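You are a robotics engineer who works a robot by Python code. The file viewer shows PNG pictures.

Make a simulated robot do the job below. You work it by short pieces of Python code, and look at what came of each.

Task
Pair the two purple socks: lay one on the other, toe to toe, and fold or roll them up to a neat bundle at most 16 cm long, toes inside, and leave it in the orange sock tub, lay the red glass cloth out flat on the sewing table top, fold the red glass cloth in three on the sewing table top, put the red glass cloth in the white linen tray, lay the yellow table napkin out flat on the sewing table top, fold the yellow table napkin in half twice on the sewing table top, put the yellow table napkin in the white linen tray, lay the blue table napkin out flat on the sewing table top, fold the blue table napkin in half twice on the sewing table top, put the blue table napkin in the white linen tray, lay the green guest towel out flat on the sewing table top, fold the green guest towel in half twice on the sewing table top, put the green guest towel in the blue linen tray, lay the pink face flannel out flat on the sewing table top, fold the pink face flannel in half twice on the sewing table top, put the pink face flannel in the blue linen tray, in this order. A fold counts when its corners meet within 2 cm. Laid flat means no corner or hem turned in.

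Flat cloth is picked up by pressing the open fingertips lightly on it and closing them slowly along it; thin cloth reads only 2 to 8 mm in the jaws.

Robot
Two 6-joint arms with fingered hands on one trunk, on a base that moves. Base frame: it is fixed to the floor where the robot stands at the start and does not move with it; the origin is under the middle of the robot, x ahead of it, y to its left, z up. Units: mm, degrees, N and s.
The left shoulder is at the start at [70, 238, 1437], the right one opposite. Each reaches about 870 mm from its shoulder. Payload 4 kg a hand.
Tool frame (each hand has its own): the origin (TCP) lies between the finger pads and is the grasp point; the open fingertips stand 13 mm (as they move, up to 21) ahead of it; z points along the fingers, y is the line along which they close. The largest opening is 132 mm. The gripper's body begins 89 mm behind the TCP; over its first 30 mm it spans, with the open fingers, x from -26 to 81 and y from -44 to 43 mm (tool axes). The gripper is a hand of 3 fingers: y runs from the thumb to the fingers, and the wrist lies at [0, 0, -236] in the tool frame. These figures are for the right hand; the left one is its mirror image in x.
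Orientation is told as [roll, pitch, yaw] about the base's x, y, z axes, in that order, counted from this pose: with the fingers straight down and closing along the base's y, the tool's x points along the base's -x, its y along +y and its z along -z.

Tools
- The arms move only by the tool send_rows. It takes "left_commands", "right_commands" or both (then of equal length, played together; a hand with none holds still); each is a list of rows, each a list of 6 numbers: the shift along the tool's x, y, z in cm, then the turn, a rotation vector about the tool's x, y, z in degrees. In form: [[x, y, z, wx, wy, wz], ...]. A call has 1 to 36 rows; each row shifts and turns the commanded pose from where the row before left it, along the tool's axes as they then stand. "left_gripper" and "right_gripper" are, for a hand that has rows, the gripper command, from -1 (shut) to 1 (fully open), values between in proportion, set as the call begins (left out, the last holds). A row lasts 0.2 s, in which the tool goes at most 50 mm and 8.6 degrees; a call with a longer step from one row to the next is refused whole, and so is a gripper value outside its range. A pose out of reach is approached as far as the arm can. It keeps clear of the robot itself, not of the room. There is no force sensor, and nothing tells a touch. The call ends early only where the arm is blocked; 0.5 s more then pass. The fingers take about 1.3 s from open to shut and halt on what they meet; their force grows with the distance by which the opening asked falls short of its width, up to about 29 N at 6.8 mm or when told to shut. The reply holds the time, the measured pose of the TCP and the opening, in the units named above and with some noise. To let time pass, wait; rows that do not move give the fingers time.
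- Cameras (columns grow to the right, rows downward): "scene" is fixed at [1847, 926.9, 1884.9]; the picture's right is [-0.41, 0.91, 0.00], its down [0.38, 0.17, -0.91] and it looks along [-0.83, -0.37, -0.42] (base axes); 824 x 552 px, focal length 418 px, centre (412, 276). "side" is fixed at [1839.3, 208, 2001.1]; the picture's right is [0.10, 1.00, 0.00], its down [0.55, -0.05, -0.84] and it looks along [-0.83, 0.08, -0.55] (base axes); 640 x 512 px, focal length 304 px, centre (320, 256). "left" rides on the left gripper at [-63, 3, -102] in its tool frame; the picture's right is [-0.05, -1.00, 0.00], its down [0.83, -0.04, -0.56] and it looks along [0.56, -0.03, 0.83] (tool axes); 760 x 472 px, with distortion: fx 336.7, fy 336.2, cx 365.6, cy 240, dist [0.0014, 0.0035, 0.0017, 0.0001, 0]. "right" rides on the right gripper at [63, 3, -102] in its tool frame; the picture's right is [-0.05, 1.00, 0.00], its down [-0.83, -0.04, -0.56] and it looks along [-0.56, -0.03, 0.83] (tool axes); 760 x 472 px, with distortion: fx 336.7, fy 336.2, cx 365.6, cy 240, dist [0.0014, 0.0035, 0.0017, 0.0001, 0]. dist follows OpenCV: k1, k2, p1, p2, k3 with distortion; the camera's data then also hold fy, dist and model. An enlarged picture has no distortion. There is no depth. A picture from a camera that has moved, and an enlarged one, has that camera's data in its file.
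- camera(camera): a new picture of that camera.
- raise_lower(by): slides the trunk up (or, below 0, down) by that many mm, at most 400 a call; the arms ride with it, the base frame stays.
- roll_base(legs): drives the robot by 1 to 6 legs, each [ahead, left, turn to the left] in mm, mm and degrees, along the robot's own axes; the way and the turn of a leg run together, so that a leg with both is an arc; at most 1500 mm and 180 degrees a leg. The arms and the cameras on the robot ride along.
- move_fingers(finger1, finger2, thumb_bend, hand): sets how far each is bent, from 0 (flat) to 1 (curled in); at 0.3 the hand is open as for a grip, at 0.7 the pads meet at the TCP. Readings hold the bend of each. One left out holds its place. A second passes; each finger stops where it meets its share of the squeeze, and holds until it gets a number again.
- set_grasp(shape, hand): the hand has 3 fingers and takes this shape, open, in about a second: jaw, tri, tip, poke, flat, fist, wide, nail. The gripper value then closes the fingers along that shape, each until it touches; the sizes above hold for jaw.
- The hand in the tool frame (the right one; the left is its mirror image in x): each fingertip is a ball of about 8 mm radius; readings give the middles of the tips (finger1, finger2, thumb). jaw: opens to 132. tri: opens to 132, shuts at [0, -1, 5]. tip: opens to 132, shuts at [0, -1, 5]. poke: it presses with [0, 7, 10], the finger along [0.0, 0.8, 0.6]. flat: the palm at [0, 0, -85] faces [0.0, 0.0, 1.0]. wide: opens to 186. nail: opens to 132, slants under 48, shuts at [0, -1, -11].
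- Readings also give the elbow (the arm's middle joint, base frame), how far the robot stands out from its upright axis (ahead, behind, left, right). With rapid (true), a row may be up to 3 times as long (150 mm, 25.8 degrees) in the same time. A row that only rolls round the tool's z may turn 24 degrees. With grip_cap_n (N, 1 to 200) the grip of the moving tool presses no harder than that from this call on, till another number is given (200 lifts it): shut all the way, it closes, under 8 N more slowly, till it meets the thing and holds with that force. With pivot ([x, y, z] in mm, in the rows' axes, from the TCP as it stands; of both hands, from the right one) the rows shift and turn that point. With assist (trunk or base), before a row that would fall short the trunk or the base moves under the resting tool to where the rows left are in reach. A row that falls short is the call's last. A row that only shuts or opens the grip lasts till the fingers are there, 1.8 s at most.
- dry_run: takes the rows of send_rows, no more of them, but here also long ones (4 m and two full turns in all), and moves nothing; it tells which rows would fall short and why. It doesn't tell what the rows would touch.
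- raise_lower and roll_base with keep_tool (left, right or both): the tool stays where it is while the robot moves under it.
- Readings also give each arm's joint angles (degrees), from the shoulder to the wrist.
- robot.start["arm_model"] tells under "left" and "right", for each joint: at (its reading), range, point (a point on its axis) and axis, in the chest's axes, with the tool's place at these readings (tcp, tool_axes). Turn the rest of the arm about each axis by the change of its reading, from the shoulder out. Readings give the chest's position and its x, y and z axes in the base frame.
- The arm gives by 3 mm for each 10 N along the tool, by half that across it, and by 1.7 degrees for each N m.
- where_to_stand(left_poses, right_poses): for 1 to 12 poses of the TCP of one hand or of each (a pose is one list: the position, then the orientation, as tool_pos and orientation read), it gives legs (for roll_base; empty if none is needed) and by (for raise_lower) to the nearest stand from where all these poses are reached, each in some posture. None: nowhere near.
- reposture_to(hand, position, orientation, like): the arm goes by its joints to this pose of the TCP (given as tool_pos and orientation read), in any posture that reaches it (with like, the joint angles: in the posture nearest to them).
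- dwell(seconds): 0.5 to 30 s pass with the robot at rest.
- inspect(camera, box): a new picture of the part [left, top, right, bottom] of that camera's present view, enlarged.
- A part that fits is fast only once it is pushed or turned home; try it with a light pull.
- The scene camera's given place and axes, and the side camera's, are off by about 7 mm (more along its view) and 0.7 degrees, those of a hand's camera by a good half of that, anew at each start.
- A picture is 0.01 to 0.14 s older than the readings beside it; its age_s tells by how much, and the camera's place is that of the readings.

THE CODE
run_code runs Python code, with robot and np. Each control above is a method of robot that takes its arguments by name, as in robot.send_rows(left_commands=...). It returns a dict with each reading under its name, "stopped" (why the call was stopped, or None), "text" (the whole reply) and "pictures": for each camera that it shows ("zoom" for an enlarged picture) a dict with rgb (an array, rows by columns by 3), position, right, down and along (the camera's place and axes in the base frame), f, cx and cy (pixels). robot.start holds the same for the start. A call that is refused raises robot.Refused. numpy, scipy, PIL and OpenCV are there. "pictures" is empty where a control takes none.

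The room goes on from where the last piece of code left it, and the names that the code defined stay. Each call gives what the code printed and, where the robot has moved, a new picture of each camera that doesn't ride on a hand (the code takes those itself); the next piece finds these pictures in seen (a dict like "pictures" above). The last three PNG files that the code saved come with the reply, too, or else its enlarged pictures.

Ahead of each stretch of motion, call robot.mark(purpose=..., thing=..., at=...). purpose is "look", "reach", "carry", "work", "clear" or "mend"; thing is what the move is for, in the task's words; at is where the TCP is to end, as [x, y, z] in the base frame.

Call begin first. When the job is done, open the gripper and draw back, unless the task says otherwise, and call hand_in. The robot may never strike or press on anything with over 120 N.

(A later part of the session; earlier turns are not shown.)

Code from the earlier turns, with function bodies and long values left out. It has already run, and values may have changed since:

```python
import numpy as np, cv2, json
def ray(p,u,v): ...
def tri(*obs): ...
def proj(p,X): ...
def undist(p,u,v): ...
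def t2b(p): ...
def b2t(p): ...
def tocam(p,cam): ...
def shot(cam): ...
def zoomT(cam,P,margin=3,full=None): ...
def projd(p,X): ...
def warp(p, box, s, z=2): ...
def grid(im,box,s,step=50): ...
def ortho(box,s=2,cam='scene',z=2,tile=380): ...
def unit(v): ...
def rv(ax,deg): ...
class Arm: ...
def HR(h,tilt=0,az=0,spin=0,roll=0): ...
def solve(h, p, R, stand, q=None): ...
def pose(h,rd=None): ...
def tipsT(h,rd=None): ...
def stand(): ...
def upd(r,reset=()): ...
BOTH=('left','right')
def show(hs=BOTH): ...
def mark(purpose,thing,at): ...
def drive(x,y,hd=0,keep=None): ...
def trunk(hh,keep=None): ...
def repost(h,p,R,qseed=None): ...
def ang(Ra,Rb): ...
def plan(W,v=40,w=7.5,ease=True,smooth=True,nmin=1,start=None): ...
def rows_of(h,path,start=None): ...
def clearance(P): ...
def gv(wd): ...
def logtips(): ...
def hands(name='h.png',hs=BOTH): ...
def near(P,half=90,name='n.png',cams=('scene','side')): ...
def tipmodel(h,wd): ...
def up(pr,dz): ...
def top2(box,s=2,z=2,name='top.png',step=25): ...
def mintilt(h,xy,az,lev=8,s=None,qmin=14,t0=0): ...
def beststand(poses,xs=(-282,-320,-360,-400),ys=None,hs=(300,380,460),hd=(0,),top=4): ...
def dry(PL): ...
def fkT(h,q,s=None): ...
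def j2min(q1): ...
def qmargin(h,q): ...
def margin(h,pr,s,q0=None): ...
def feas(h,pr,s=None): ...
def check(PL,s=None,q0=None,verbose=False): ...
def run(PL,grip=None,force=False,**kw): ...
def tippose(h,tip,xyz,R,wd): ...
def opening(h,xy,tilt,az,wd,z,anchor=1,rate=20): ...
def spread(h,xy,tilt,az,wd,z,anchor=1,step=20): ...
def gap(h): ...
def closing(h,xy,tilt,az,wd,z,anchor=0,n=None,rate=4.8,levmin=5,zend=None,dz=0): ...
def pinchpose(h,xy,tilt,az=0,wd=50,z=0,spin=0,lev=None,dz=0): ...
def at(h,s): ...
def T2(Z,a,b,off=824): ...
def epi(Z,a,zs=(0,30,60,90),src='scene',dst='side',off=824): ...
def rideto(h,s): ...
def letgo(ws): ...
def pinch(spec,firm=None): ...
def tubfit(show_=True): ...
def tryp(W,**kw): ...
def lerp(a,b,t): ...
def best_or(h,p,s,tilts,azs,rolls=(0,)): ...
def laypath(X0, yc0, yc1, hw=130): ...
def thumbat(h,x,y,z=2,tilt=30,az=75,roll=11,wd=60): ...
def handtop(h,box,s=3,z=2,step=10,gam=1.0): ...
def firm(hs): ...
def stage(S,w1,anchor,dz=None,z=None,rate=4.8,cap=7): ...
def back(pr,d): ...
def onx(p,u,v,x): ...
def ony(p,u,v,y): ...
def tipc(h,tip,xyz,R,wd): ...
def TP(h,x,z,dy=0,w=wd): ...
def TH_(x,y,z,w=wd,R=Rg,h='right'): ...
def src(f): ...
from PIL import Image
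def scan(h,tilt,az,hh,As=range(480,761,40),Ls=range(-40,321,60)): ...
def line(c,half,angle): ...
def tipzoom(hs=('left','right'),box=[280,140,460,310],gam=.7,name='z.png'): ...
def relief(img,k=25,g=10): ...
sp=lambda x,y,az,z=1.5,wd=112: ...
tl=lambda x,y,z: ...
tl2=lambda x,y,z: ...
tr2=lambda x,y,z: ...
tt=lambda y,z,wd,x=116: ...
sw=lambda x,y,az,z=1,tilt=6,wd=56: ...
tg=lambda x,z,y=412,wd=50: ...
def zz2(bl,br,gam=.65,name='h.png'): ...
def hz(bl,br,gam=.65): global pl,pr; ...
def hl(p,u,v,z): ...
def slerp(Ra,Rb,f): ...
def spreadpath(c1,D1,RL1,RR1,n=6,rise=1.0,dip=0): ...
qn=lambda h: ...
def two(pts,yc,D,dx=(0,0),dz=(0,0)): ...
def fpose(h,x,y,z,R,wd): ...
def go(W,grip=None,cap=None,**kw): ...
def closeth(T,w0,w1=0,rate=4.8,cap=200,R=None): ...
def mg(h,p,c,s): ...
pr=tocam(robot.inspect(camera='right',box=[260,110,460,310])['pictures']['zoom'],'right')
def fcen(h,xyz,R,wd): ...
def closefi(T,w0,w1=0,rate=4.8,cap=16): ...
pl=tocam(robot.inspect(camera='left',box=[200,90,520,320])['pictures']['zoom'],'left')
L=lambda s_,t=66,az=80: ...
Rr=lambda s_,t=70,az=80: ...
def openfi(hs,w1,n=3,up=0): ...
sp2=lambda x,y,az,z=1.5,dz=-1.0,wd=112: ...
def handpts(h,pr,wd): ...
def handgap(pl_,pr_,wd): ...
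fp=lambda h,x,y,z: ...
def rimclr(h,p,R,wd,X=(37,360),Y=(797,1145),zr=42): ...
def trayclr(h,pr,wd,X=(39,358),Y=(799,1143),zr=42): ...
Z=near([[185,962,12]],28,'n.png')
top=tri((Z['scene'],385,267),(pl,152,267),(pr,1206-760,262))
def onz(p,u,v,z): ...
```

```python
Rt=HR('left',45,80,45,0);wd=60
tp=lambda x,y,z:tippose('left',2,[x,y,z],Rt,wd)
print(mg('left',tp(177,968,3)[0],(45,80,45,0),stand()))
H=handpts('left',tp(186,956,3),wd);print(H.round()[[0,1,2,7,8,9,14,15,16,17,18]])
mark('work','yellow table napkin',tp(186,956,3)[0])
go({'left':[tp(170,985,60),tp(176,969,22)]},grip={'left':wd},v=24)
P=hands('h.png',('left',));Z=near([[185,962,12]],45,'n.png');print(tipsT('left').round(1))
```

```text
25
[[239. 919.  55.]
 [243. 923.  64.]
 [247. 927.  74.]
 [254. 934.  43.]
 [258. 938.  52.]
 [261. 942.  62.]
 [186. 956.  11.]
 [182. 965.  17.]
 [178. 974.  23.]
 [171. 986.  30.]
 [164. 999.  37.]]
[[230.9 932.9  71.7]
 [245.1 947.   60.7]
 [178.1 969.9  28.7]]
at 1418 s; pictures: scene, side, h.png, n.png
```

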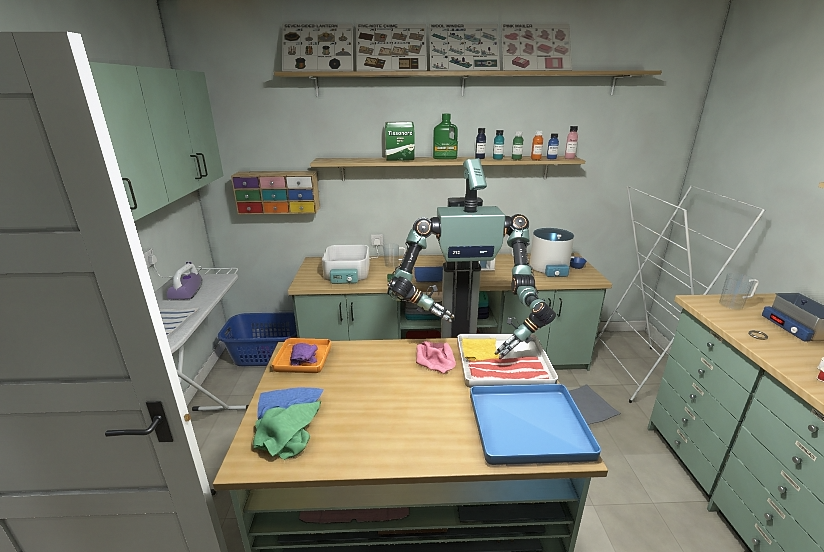

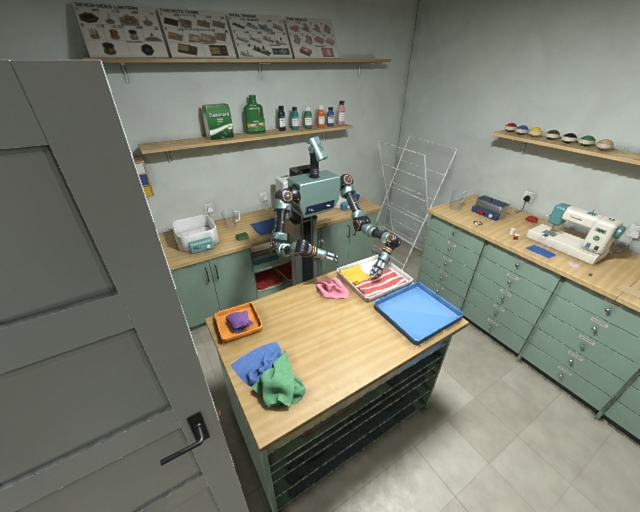

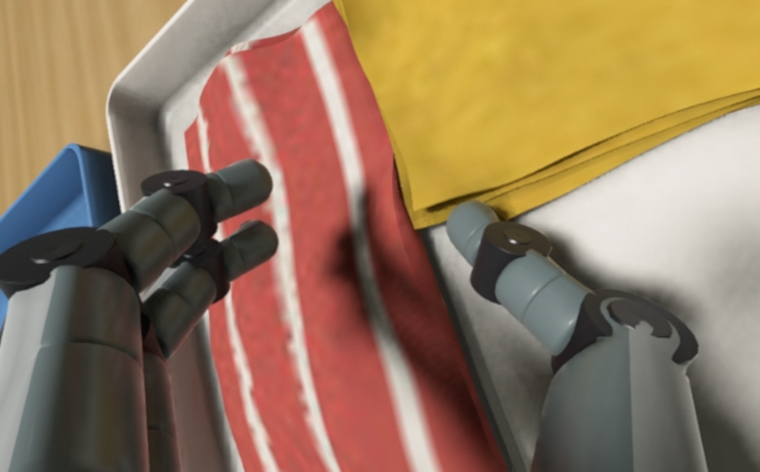

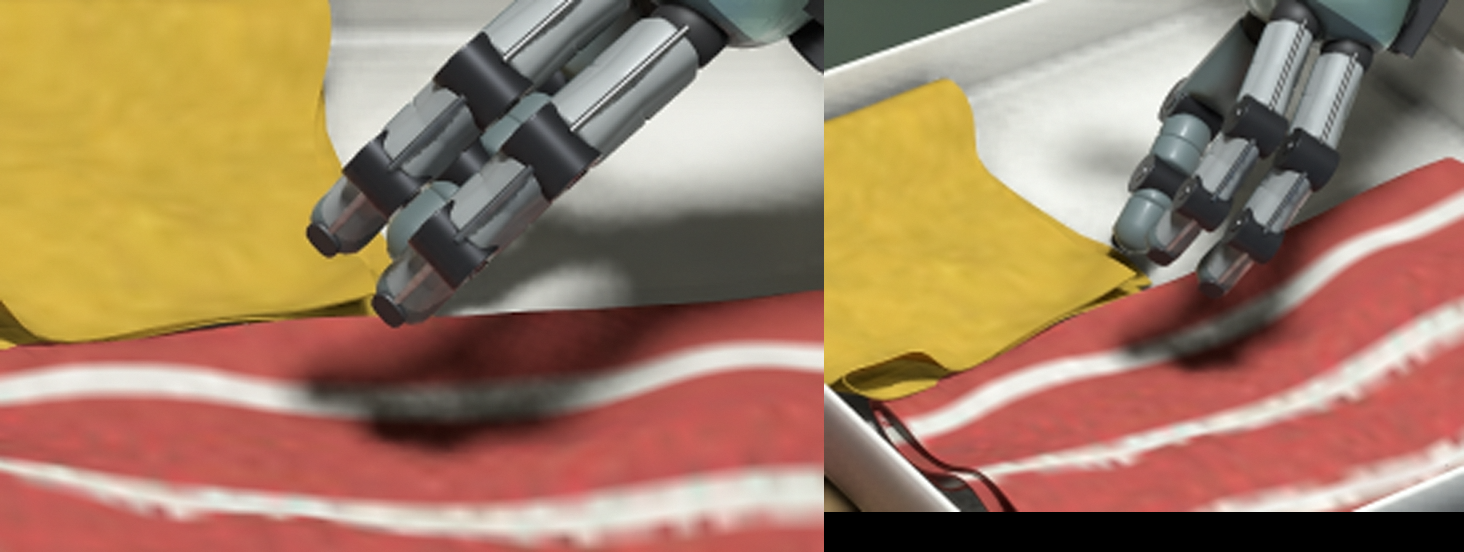

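```python
pl0,pr0=pl,pr
hz((385,150,565,262),(370,85,470,150))
```

```text
at 1418 s; pictures: h.png
```

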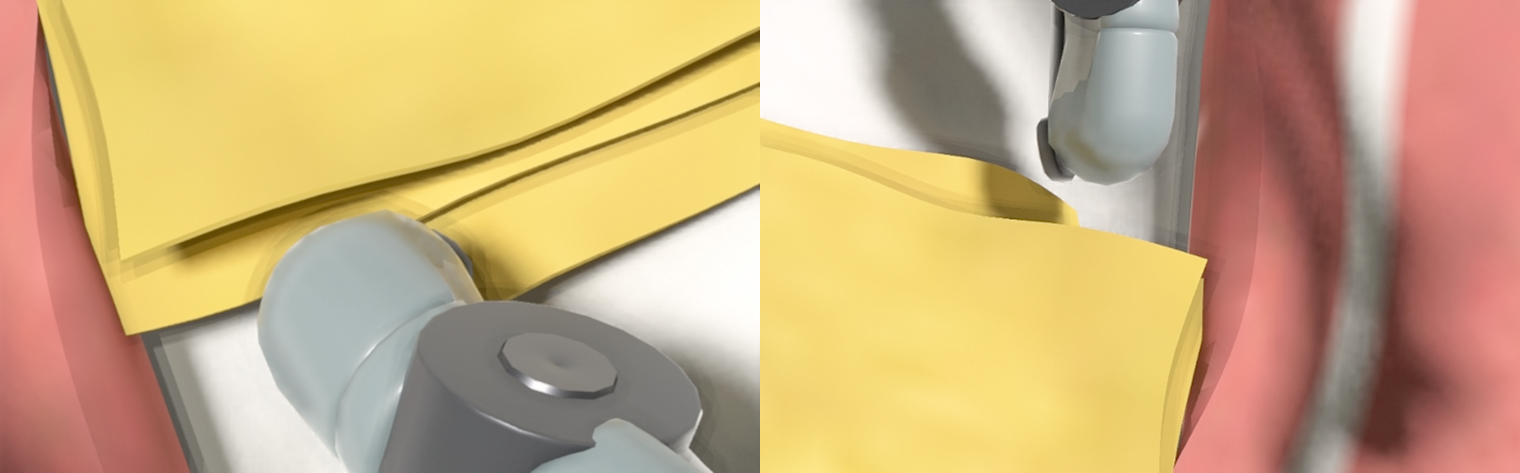

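```python
print('top',tri((pl,120,260),(pr,1206-760,262)),'L3',tri((pl,128,335),(pr,1202-760,281)))
for z in (4,7,10,13):
    print(z,[tuple(onz(pl,u,v,z)[:2]) for u,v in ((760,186),(640,240),(515,297))],'|',[tuple(onz(pr,u-760,v,z)[:2]) for u,v in ((880,148),(980,161),(1030,180),(1076,212))])
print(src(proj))
```

```text
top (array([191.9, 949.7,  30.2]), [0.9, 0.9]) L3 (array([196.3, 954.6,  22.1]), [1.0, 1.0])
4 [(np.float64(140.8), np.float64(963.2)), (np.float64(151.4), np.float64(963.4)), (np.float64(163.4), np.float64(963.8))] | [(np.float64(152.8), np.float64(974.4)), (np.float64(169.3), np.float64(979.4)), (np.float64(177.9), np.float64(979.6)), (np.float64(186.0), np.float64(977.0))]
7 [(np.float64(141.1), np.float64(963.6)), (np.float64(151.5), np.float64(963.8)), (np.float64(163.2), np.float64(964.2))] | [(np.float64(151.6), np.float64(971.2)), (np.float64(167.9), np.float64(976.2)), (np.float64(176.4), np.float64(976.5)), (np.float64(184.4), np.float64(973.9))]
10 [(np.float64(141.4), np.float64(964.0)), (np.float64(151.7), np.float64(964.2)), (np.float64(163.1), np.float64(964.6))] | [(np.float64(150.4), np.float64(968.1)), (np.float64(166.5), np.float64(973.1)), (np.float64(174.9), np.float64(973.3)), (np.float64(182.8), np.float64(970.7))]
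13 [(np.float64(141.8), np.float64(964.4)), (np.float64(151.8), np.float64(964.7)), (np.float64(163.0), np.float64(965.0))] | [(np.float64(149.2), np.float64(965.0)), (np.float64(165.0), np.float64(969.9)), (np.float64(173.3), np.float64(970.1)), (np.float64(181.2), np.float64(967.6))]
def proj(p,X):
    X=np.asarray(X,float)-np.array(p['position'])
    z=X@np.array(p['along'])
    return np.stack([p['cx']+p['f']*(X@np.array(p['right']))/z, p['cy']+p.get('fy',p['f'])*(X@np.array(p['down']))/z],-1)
at 1418 s; pictures: none, as the robot has not moved
```

```python
go({'left':[tp(173,965,12),tp(173,964,3.5)]},v=9)
print(tipsT('left')[2].round(1))
go({'left':[tp(183,953,3.5)]},v=5)
print(tipsT('left')[2].round(1))
go({'left':[tp(182,958,9),tp(178,975,14),tp(165,1005,50)]},v=10)
upd(robot.dwell(seconds=.5),BOTH)
Z=near([[185,962,12]],40,'n.png');P=hands('h0.png',('left',))
c=proj(P['left'],[180,958,15]);print(c)
hz((int(c[0])-80,int(c[1])-50,int(c[0])+80,int(c[1])+50),(370,85,470,150))
```

```text
[174.  964.2  16.2]
[184.5 954.5  14.5]
[421.7 165.7]
at 1423 s; pictures: scene, side, n.png, h0.png, h.png
```

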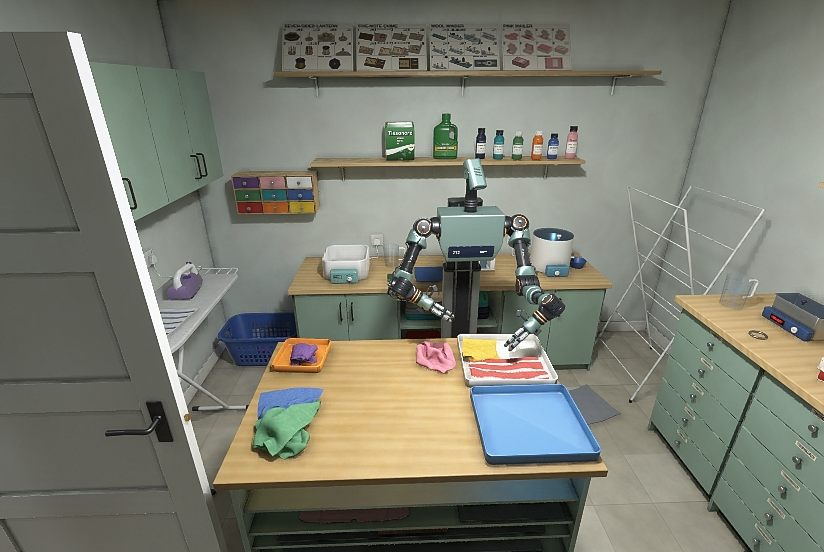

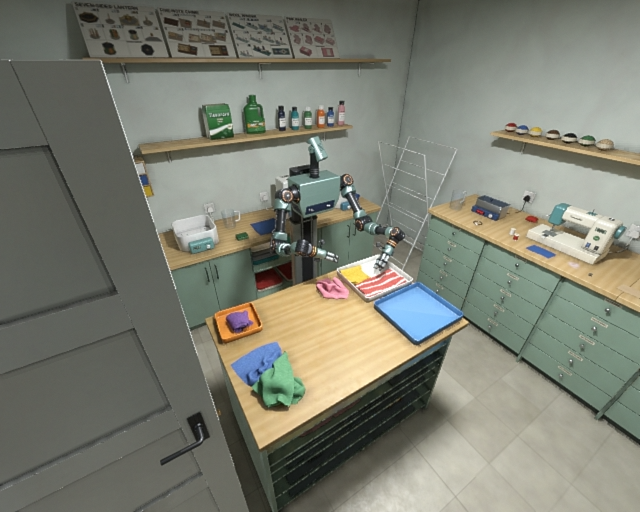

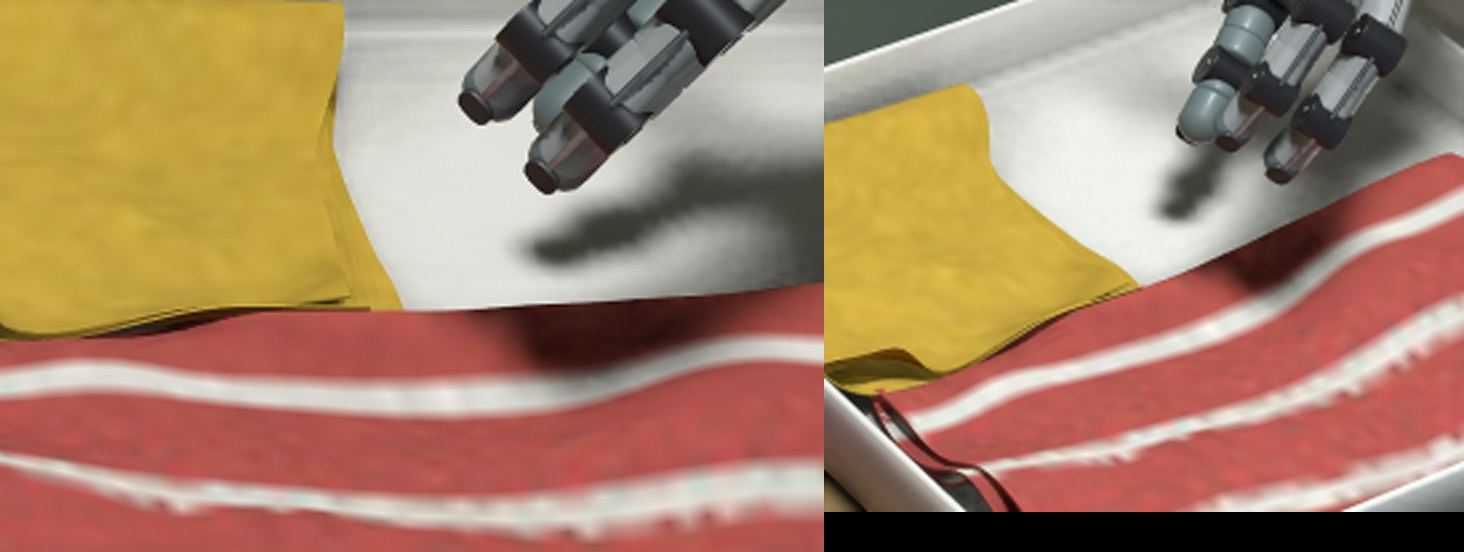

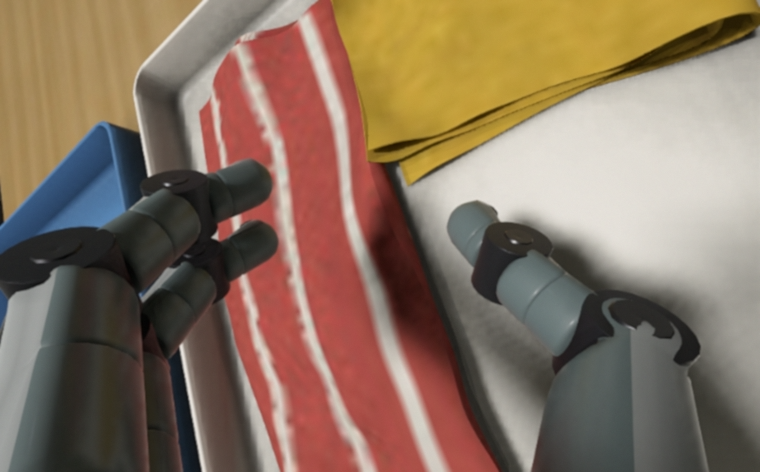

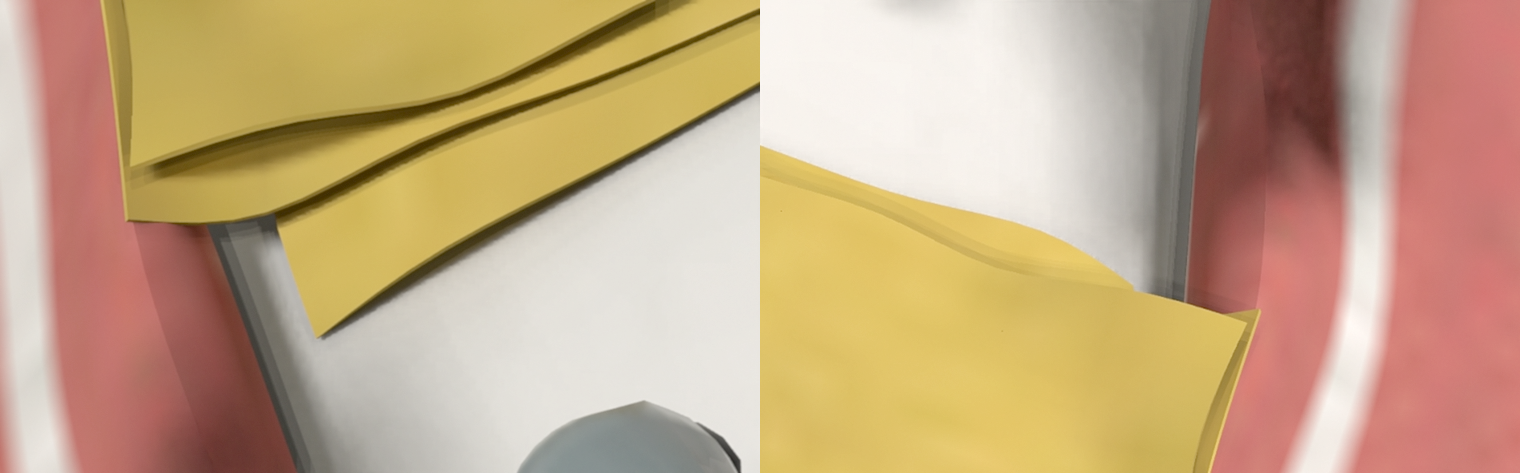

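```python
a=tri((pl,131,168),(pr,1245-760,322),(Z['scene'],350,297));b=tri((pl,127,220),(pr,1260-760,309),(Z['scene'],370,307));print(a,b)
for z in (5,7,9): print(onz(pl,319,338,z),onz(pr,1135-760,290,z))
c=onz(pl,319,338,7);print(np.linalg.norm(a[0]-c),np.linalg.norm((a[0]-c)[:2]),np.linalg.norm(b[0]-c),np.linalg.norm((b[0]-c)[:2]))
top2((20,780,260,1020),3,12,'top.png');Z2=near([[120,885,10]],85,'n.png')
```

```text
(array([200. , 942.8,  28.6]), [1.2, 0.8, 1.0]) (array([203.1, 947.3,  27.5]), [1.3, 0.8, 1.0])
[193.3 960.9   5. ] [196.4 965.8   5. ]
[192.8 961.6   7. ] [195.2 963.8   7. ]
[192.3 962.3   9. ] [194.1 961.8   9. ]
29.546830852214157 20.13540618552898 27.06056385353826 17.629214899374986
at 1423 s; pictures: n.png
```

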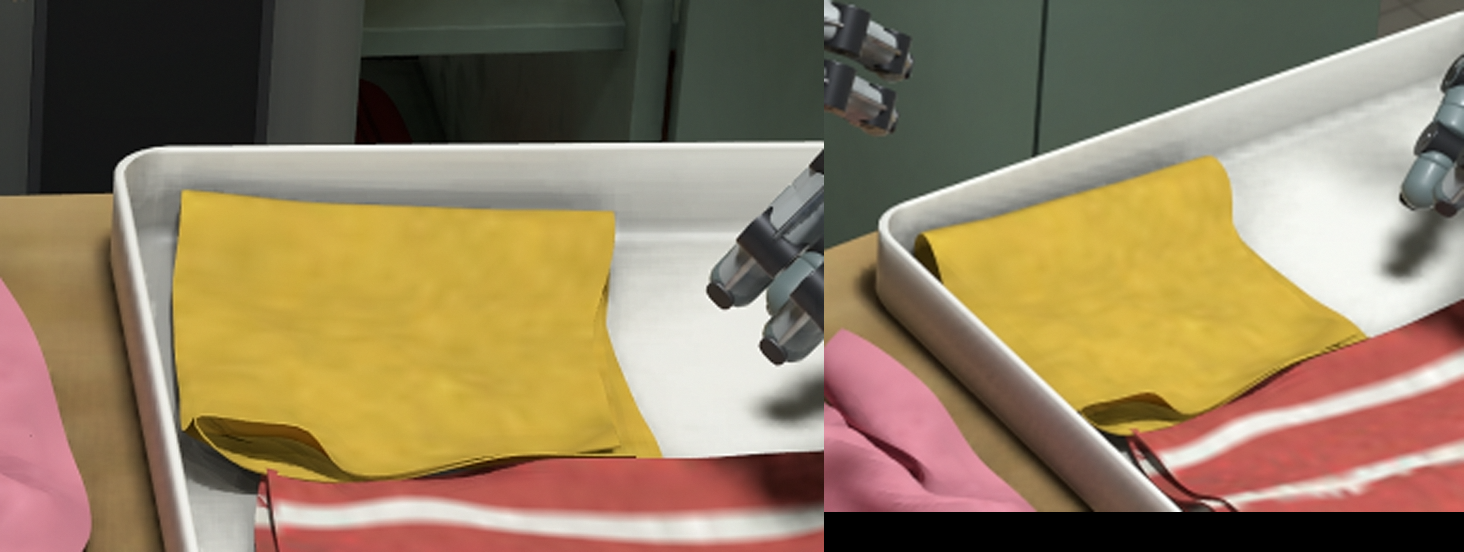

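```python
Rt=HR('left',45,80,45,0);wd=60
mark('work','yellow table napkin',tp(193,957,16)[0])
go({'left':[tp(196,950,42),tp(197,943,30),tp(197,943,16)]},v=14)
Z=near([[190,950,15]],40,'n.png');print(tipsT('left')[2].round(1))
go({'left':[tp(192,957,15)]},v=5)
go({'left':[tp(191,959,32),tp(170,1000,55)]},v=12)
upd(robot.dwell(seconds=.5),BOTH)
Z=near([[185,962,12]],40,'n2.png');P=hands('h0.png',('left',))
c=proj(P['left'],[185,958,15]);print(c)
hz((int(c[0])-80,int(c[1])-50,int(c[0])+80,int(c[1])+50),(370,85,470,150))
Image.fromarray(np.vstack([np.array(Image.open('n.png')),np.array(Image.open('n2.png'))])).save('n3.png');Image.open('h.png').save('h.png')
```

```text
[197.3 941.3  23.1]
[430.7 185. ]
at 1429 s; pictures: scene, side, h0.png, n3.png, h.png
```

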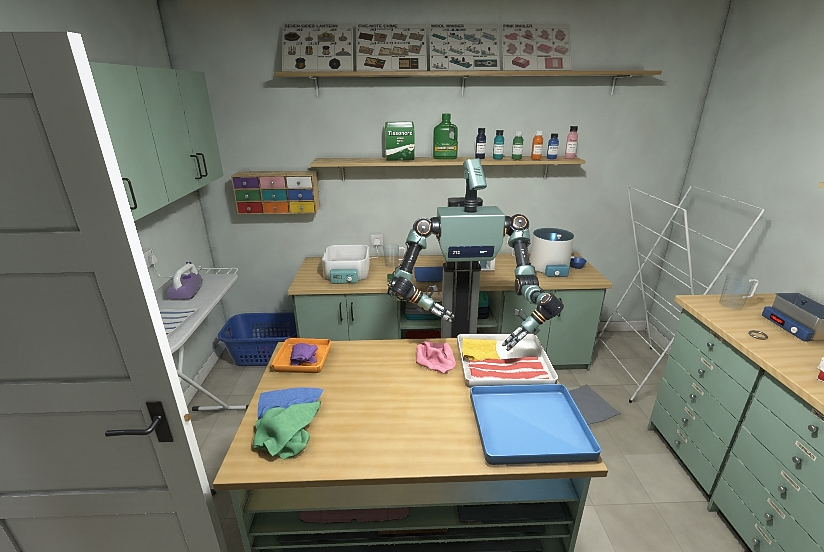

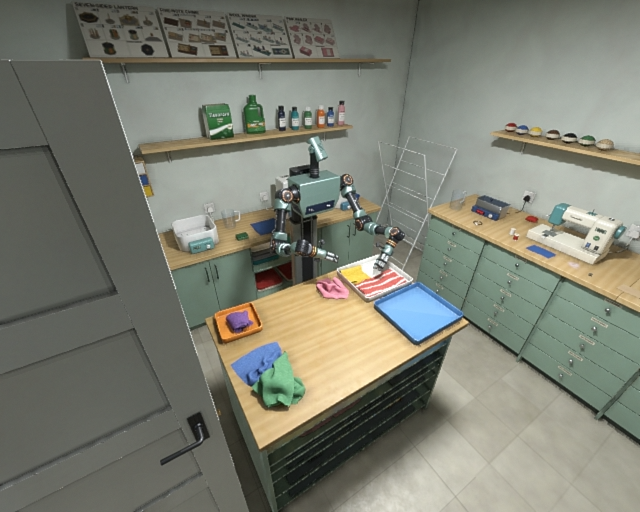

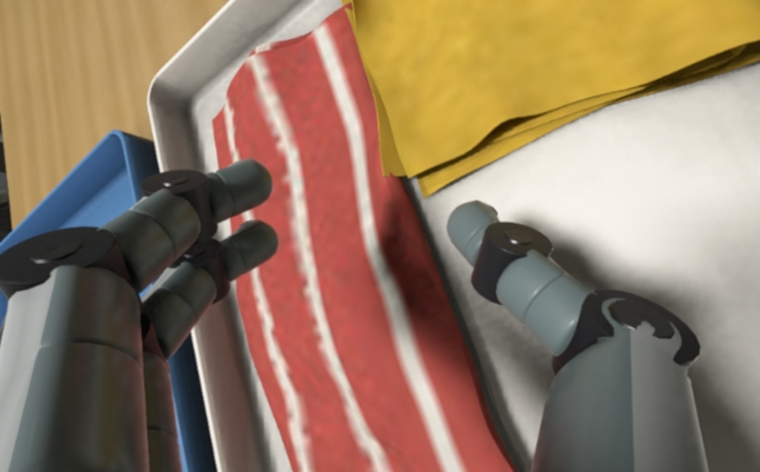

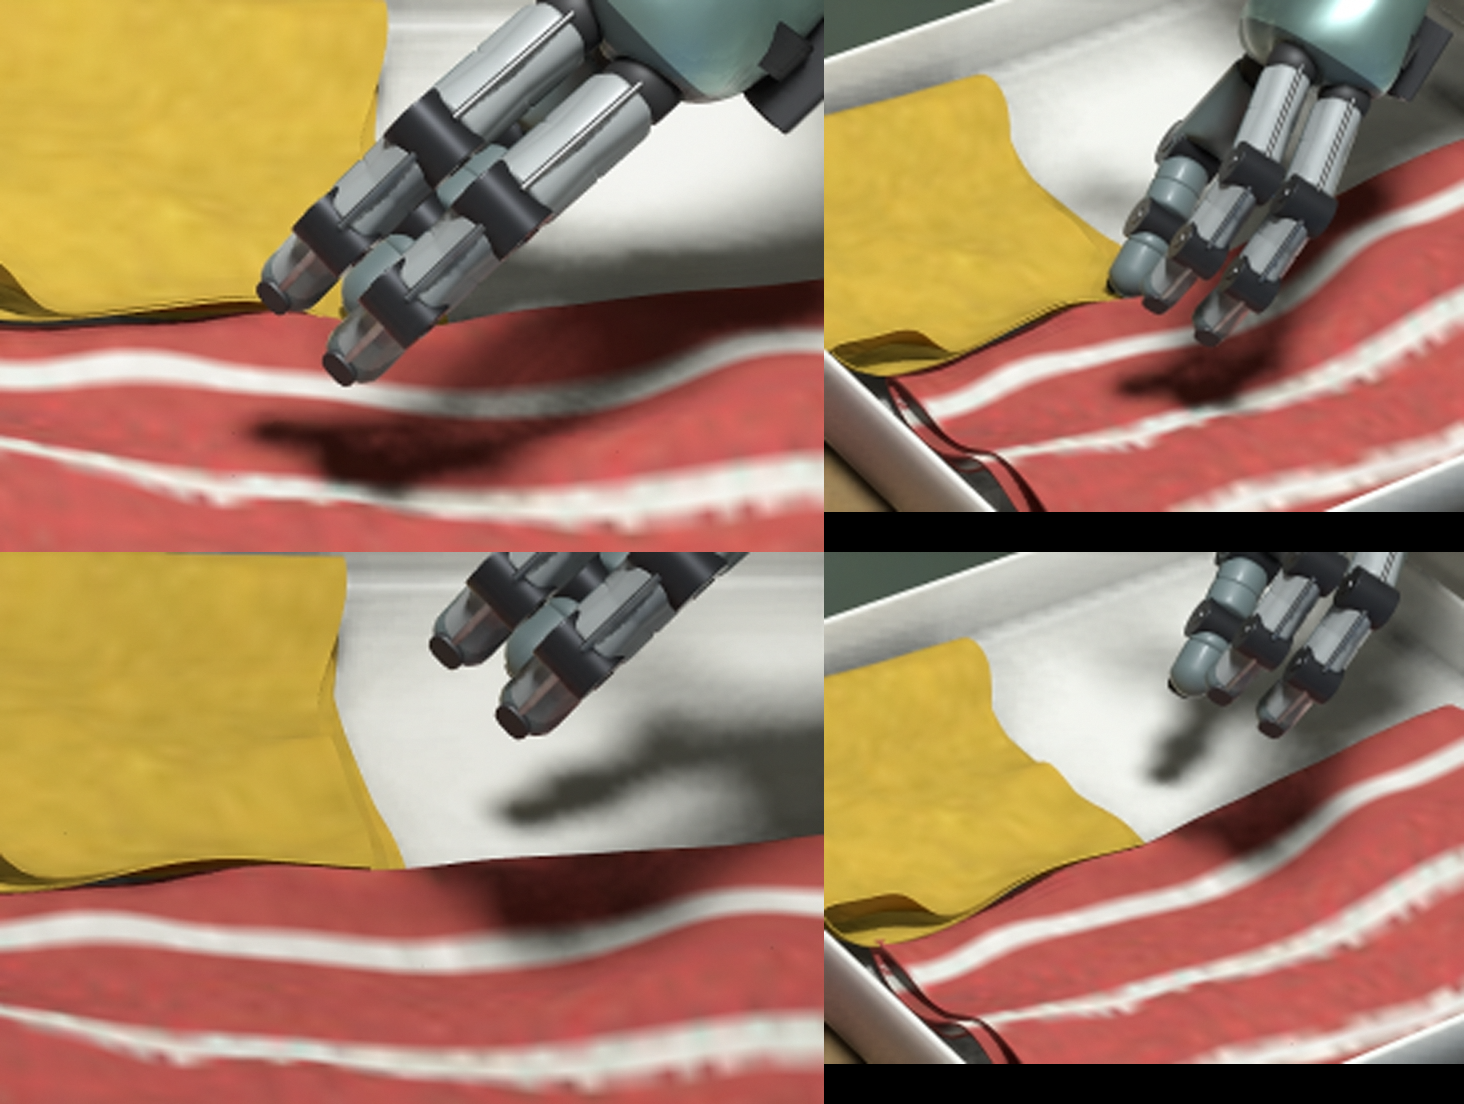

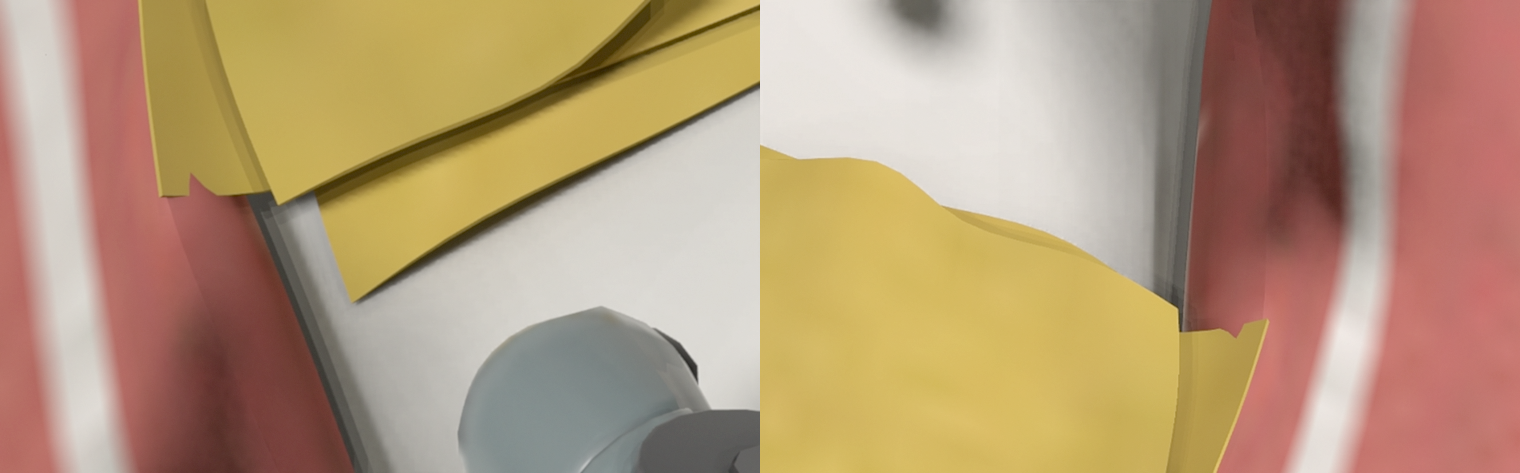

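```python
a=tri((pl,278,205),(pr,1178-760,308));b=tri((pl,161,196),(pr,1268-760,320));c=onz(pl,354,302,7);print(a,b,c)
for u,v in ((a[0],c),(b[0],c),(a[0],b[0])): print(np.linalg.norm(u-v).round(1),np.linalg.norm((u-v)[:2]).round(1))
print(tri((pl,191,174),(pr,1236-760,337)))
```

```text
(array([194.1, 950.4,  20. ]), [0.8, 0.8]) (array([203.7, 946. ,  28.3]), [0.8, 0.8]) [192.7 960.9   7. ]
16.8 10.6
28.2 18.5
13.5 10.6
(array([200.6, 944.1,  25. ]), [0.8, 0.8])
at 1429 s; pictures: none, as the robot has not moved
```

```python
mark('work','yellow table napkin',tp(189,947,8)[0])
go({'left':[tp(201,948,42),tp(203,941,30),tp(203,941,17)]},v=14)
go({'left':[tp(197,945,15.5),tp(190,948,12),tp(188,948,7)]},v=4)
print(tipsT('left')[2].round(1))
go({'left':[tp(187,950,30),tp(170,1000,55)]},v=12)
upd(robot.dwell(seconds=.5),BOTH)
Z=near([[150,920,12]],70,'n.png');P=hands('h0.png',('left',))
c=proj(P['left'],[185,958,15]);print(c)
hz((int(c[0])-80,int(c[1])-50,int(c[0])+80,int(c[1])+50),(370,85,470,150))
```

```text
[191.  947.   17.3]
[427.2 182. ]
at 1435 s; pictures: scene, side, n.png, h0.png, h.png
```

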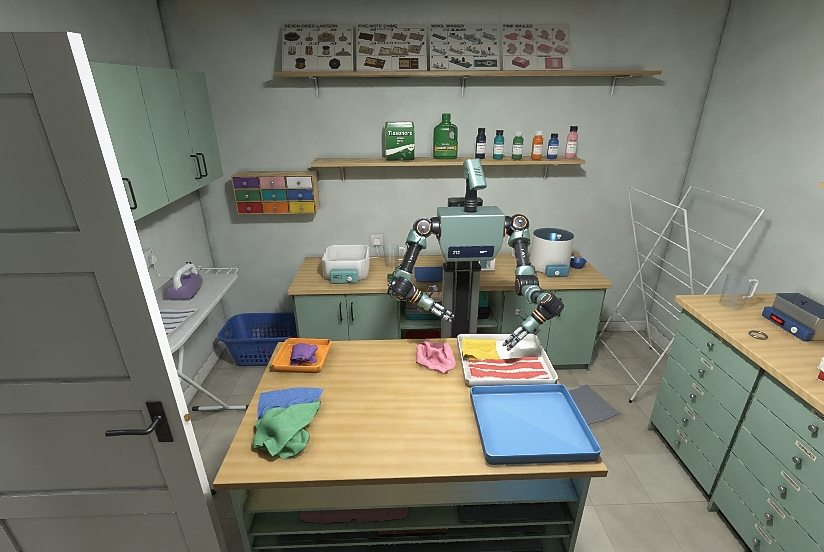

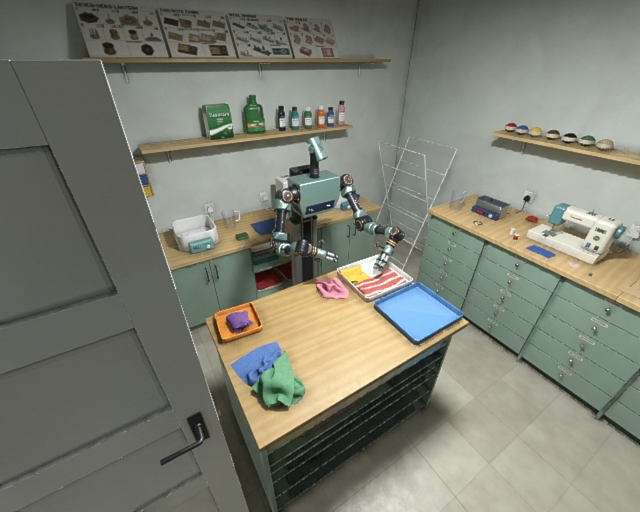

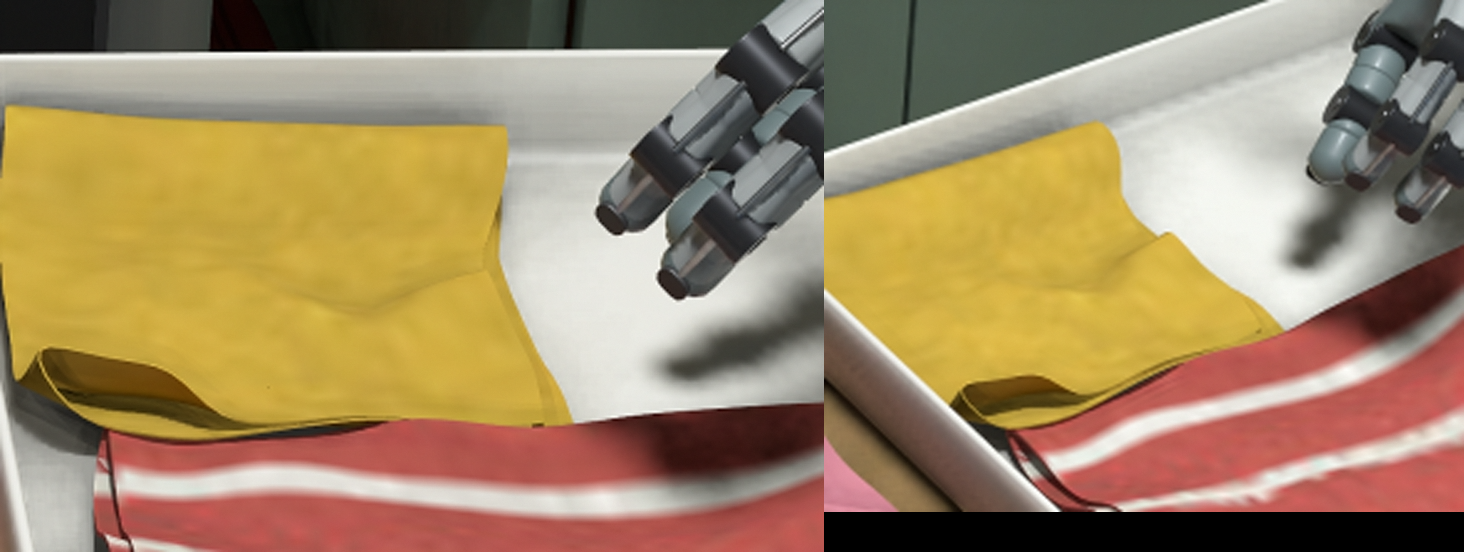

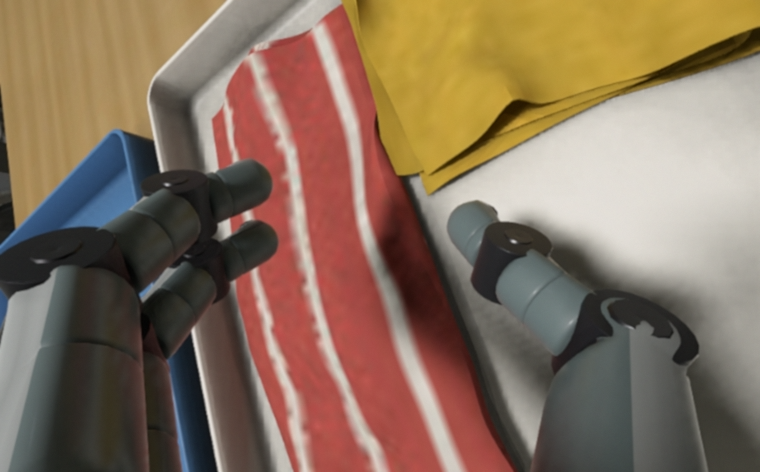

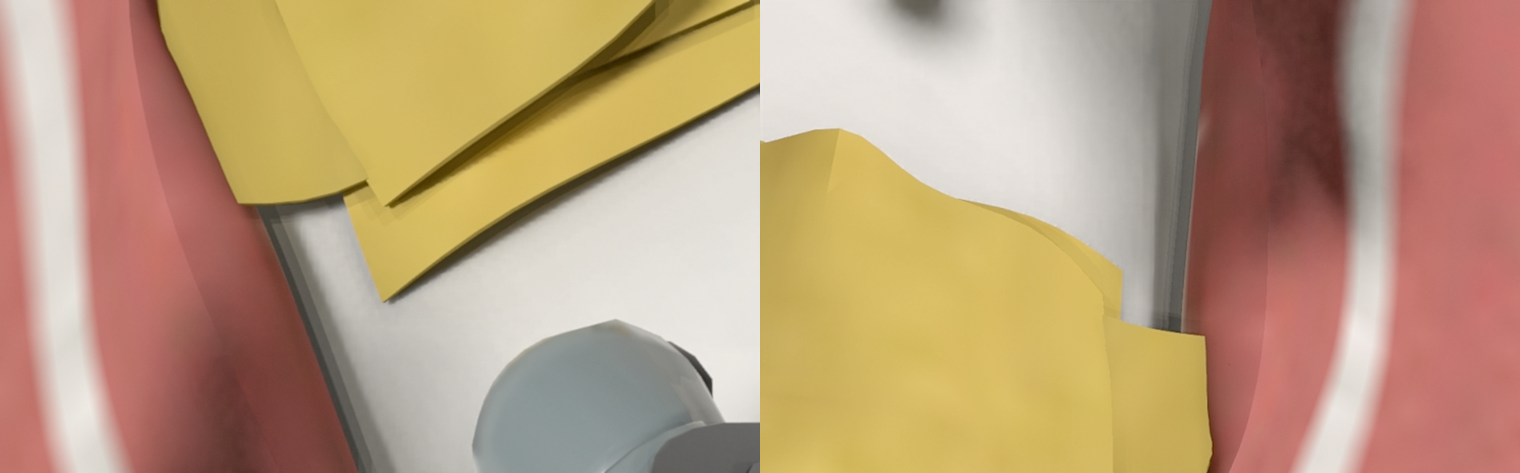

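```python
a=tri((pl,389,207),(pr,1102-760,293));b=tri((pl,238,203),(pr,1204-760,336));c=tri((pl,384,302),(pr,1122-760,270));print(a,b,c)
for u,v in ((a[0],c[0]),(b[0],c[0]),(a[0],b[0])): print(np.linalg.norm(u-v).round(1),np.linalg.norm((u-v)[:2]).round(1))
top2((250,-20,720,420),1.6,8,'top.png');Z=near([[450,150,10]],150,'n.png')
```

```text
(array([184.5, 954.4,  13.4]), [1.4, 1.4]) (array([198.5, 947.6,  19.5]), [1.1, 1.1]) (array([189.7, 963.2,  10.3]), [1.2, 1.2])
10.6 10.2
20.1 17.8
16.6 15.5
Traceback (most recent call last):
  File "code589", line 3, in <module>
    top2((250,-20,720,420),1.6,8,'top.png');Z=near([[450,150,10]],150,'n.png')
    ~~~~^^^^^^^^^^^^^^^^^^^^^^^^^^^^^^^^^^^
  File "code23", line 3, in top2
    a=grid(ortho(box,s,'scene',z),box,s,step);b=grid(ortho(box,s,'side',z),box,s,step)
  File "code8", line 36, in grid
    x0,x1,y0,y1=box;im=im.copy()
                       ^^^^^^^
AttributeError: 'NoneType' object has no attribute 'copy'
at 1435 s; pictures: none, as the robot has not moved
```

```python
mark('work','yellow table napkin',tp(193,946,6)[0])
go({'left':[tp(194,946,40),tp(196,937,26),tp(196,937,6)]},v=14)
print(tipsT('left')[2].round(1))
go({'left':[tp(193,946,6)]},v=4)
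print(tipsT('left')[2].round(1))
go({'left':[tp(191,948,30),tp(170,1000,55)]},v=12)
upd(robot.dwell(seconds=.5),BOTH)
top2((270,720,-20,420),1.6,8,'top.png')
P=hands('h0.png',('left',))
c=proj(P['left'],[185,958,15]);print(c)
hz((int(c[0])-80,int(c[1])-50,int(c[0])+80,int(c[1])+50),(370,85,470,150))
```

```text
[196.3 936.9  17. ]
[195.2 946.3  17. ]
[425.4 178.6]
at 1442 s; pictures: scene, side, top.png, h0.png, h.png
```

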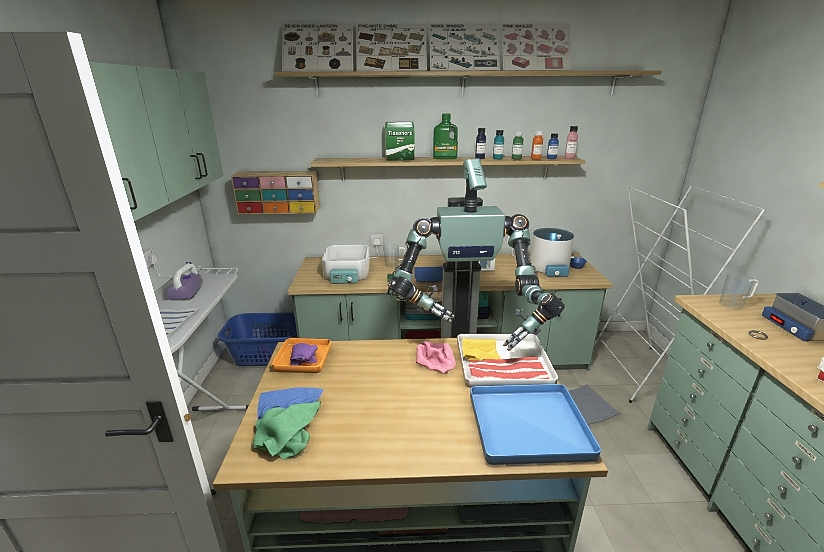

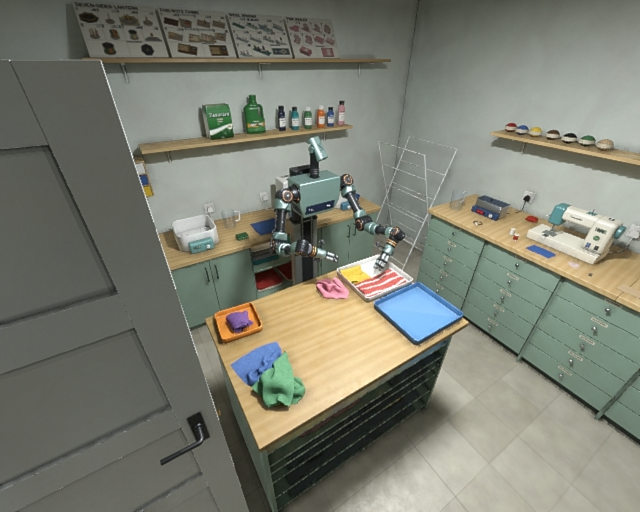

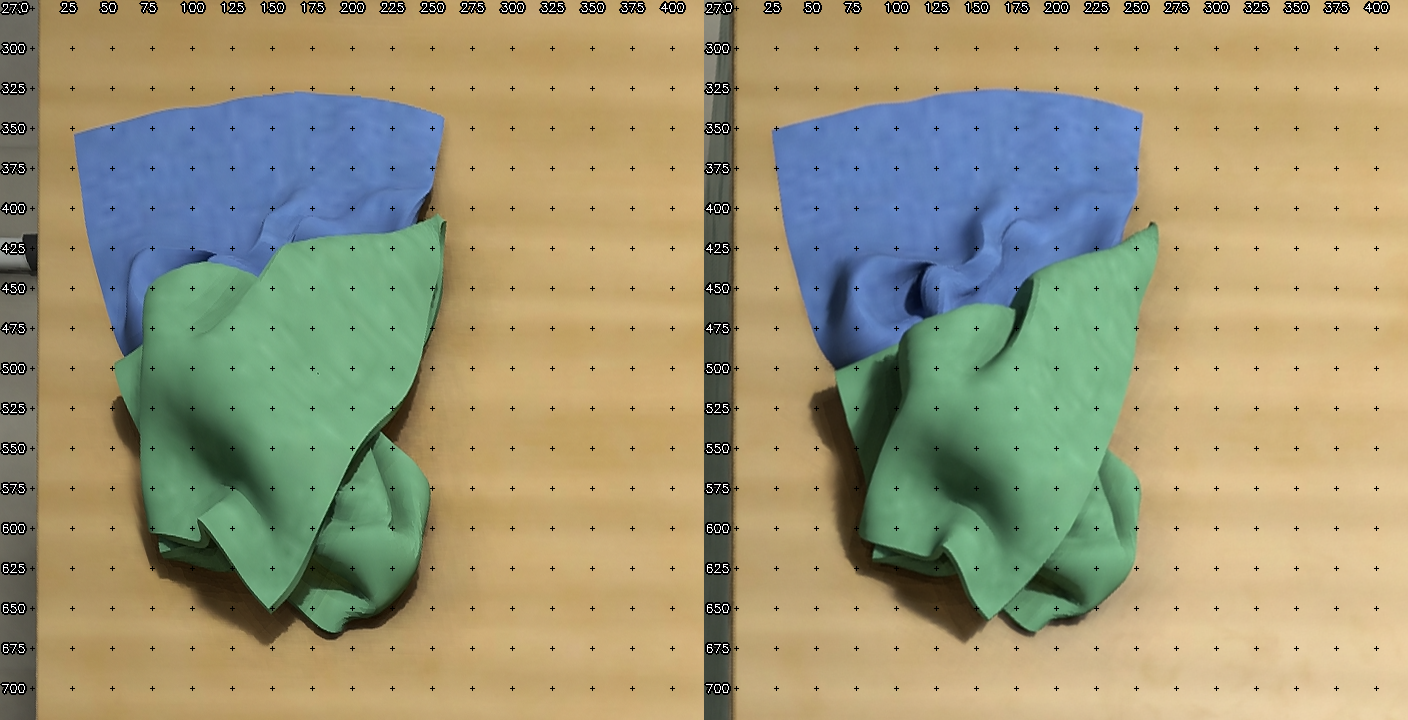

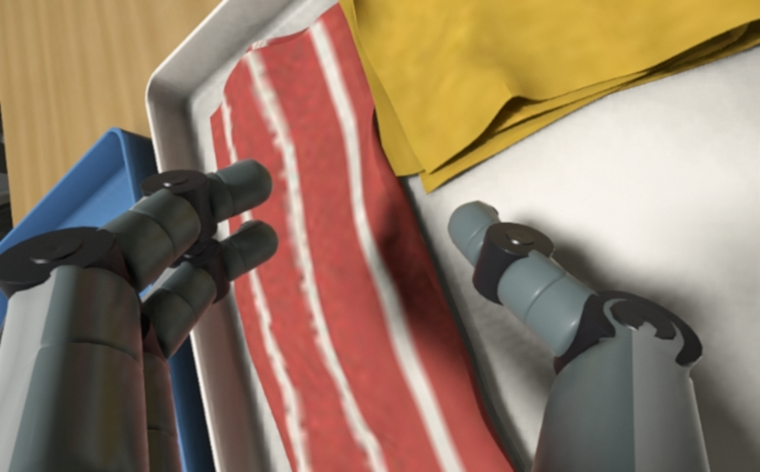

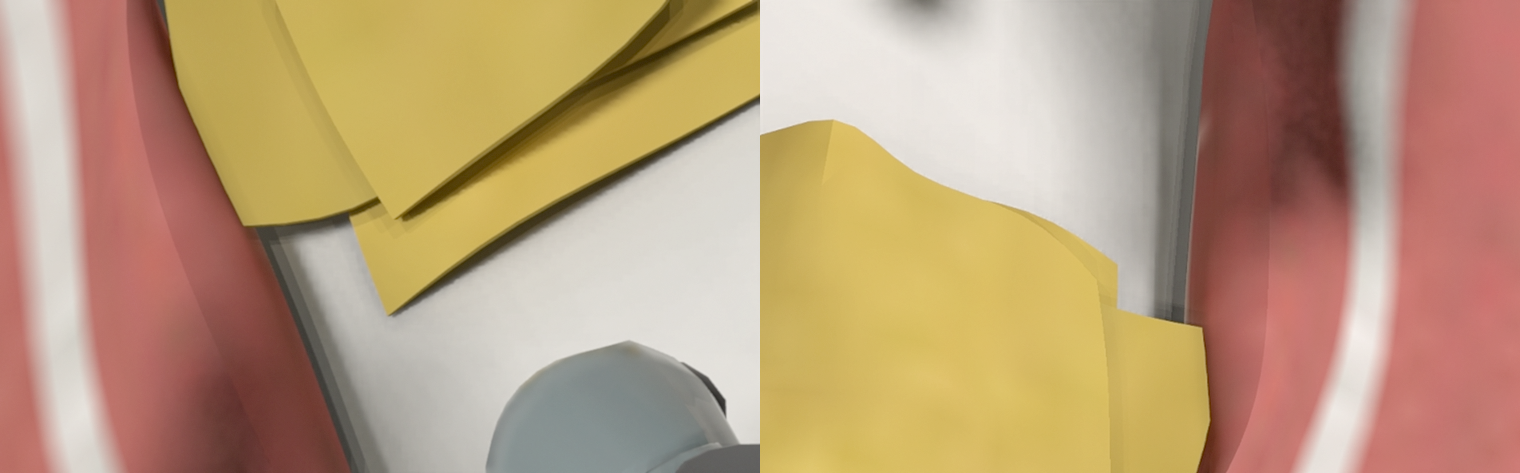

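```python
a=tri((pl,397,219),(pr,1098-760,281));b=tri((pl,243,225),(pr,1202-760,327));c=tri((pl,388,315),(pr,1117-760,264));print(a,b,c)
for u,v in ((a[0],c[0]),(b[0],c[0]),(a[0],b[0])): print(np.linalg.norm(u-v).round(1),np.linalg.norm((u-v)[:2]).round(1))
Z=near([[400,140,10]],110,'n.png');Zb=near([[370,240,5]],45,'n2.png');Zc=near([[560,150,20]],110,'n3.png')
```

```text
(array([183.9, 955.9,  13.8]), [1.1, 1.1]) (array([198.8, 949.7,  18.9]), [0.8, 0.8]) (array([189.5, 964.4,   9.9]), [0.7, 0.7])
10.9 10.2
19.6 17.4
17.0 16.2
at 1442 s; pictures: n.png, n2.png, n3.png
```

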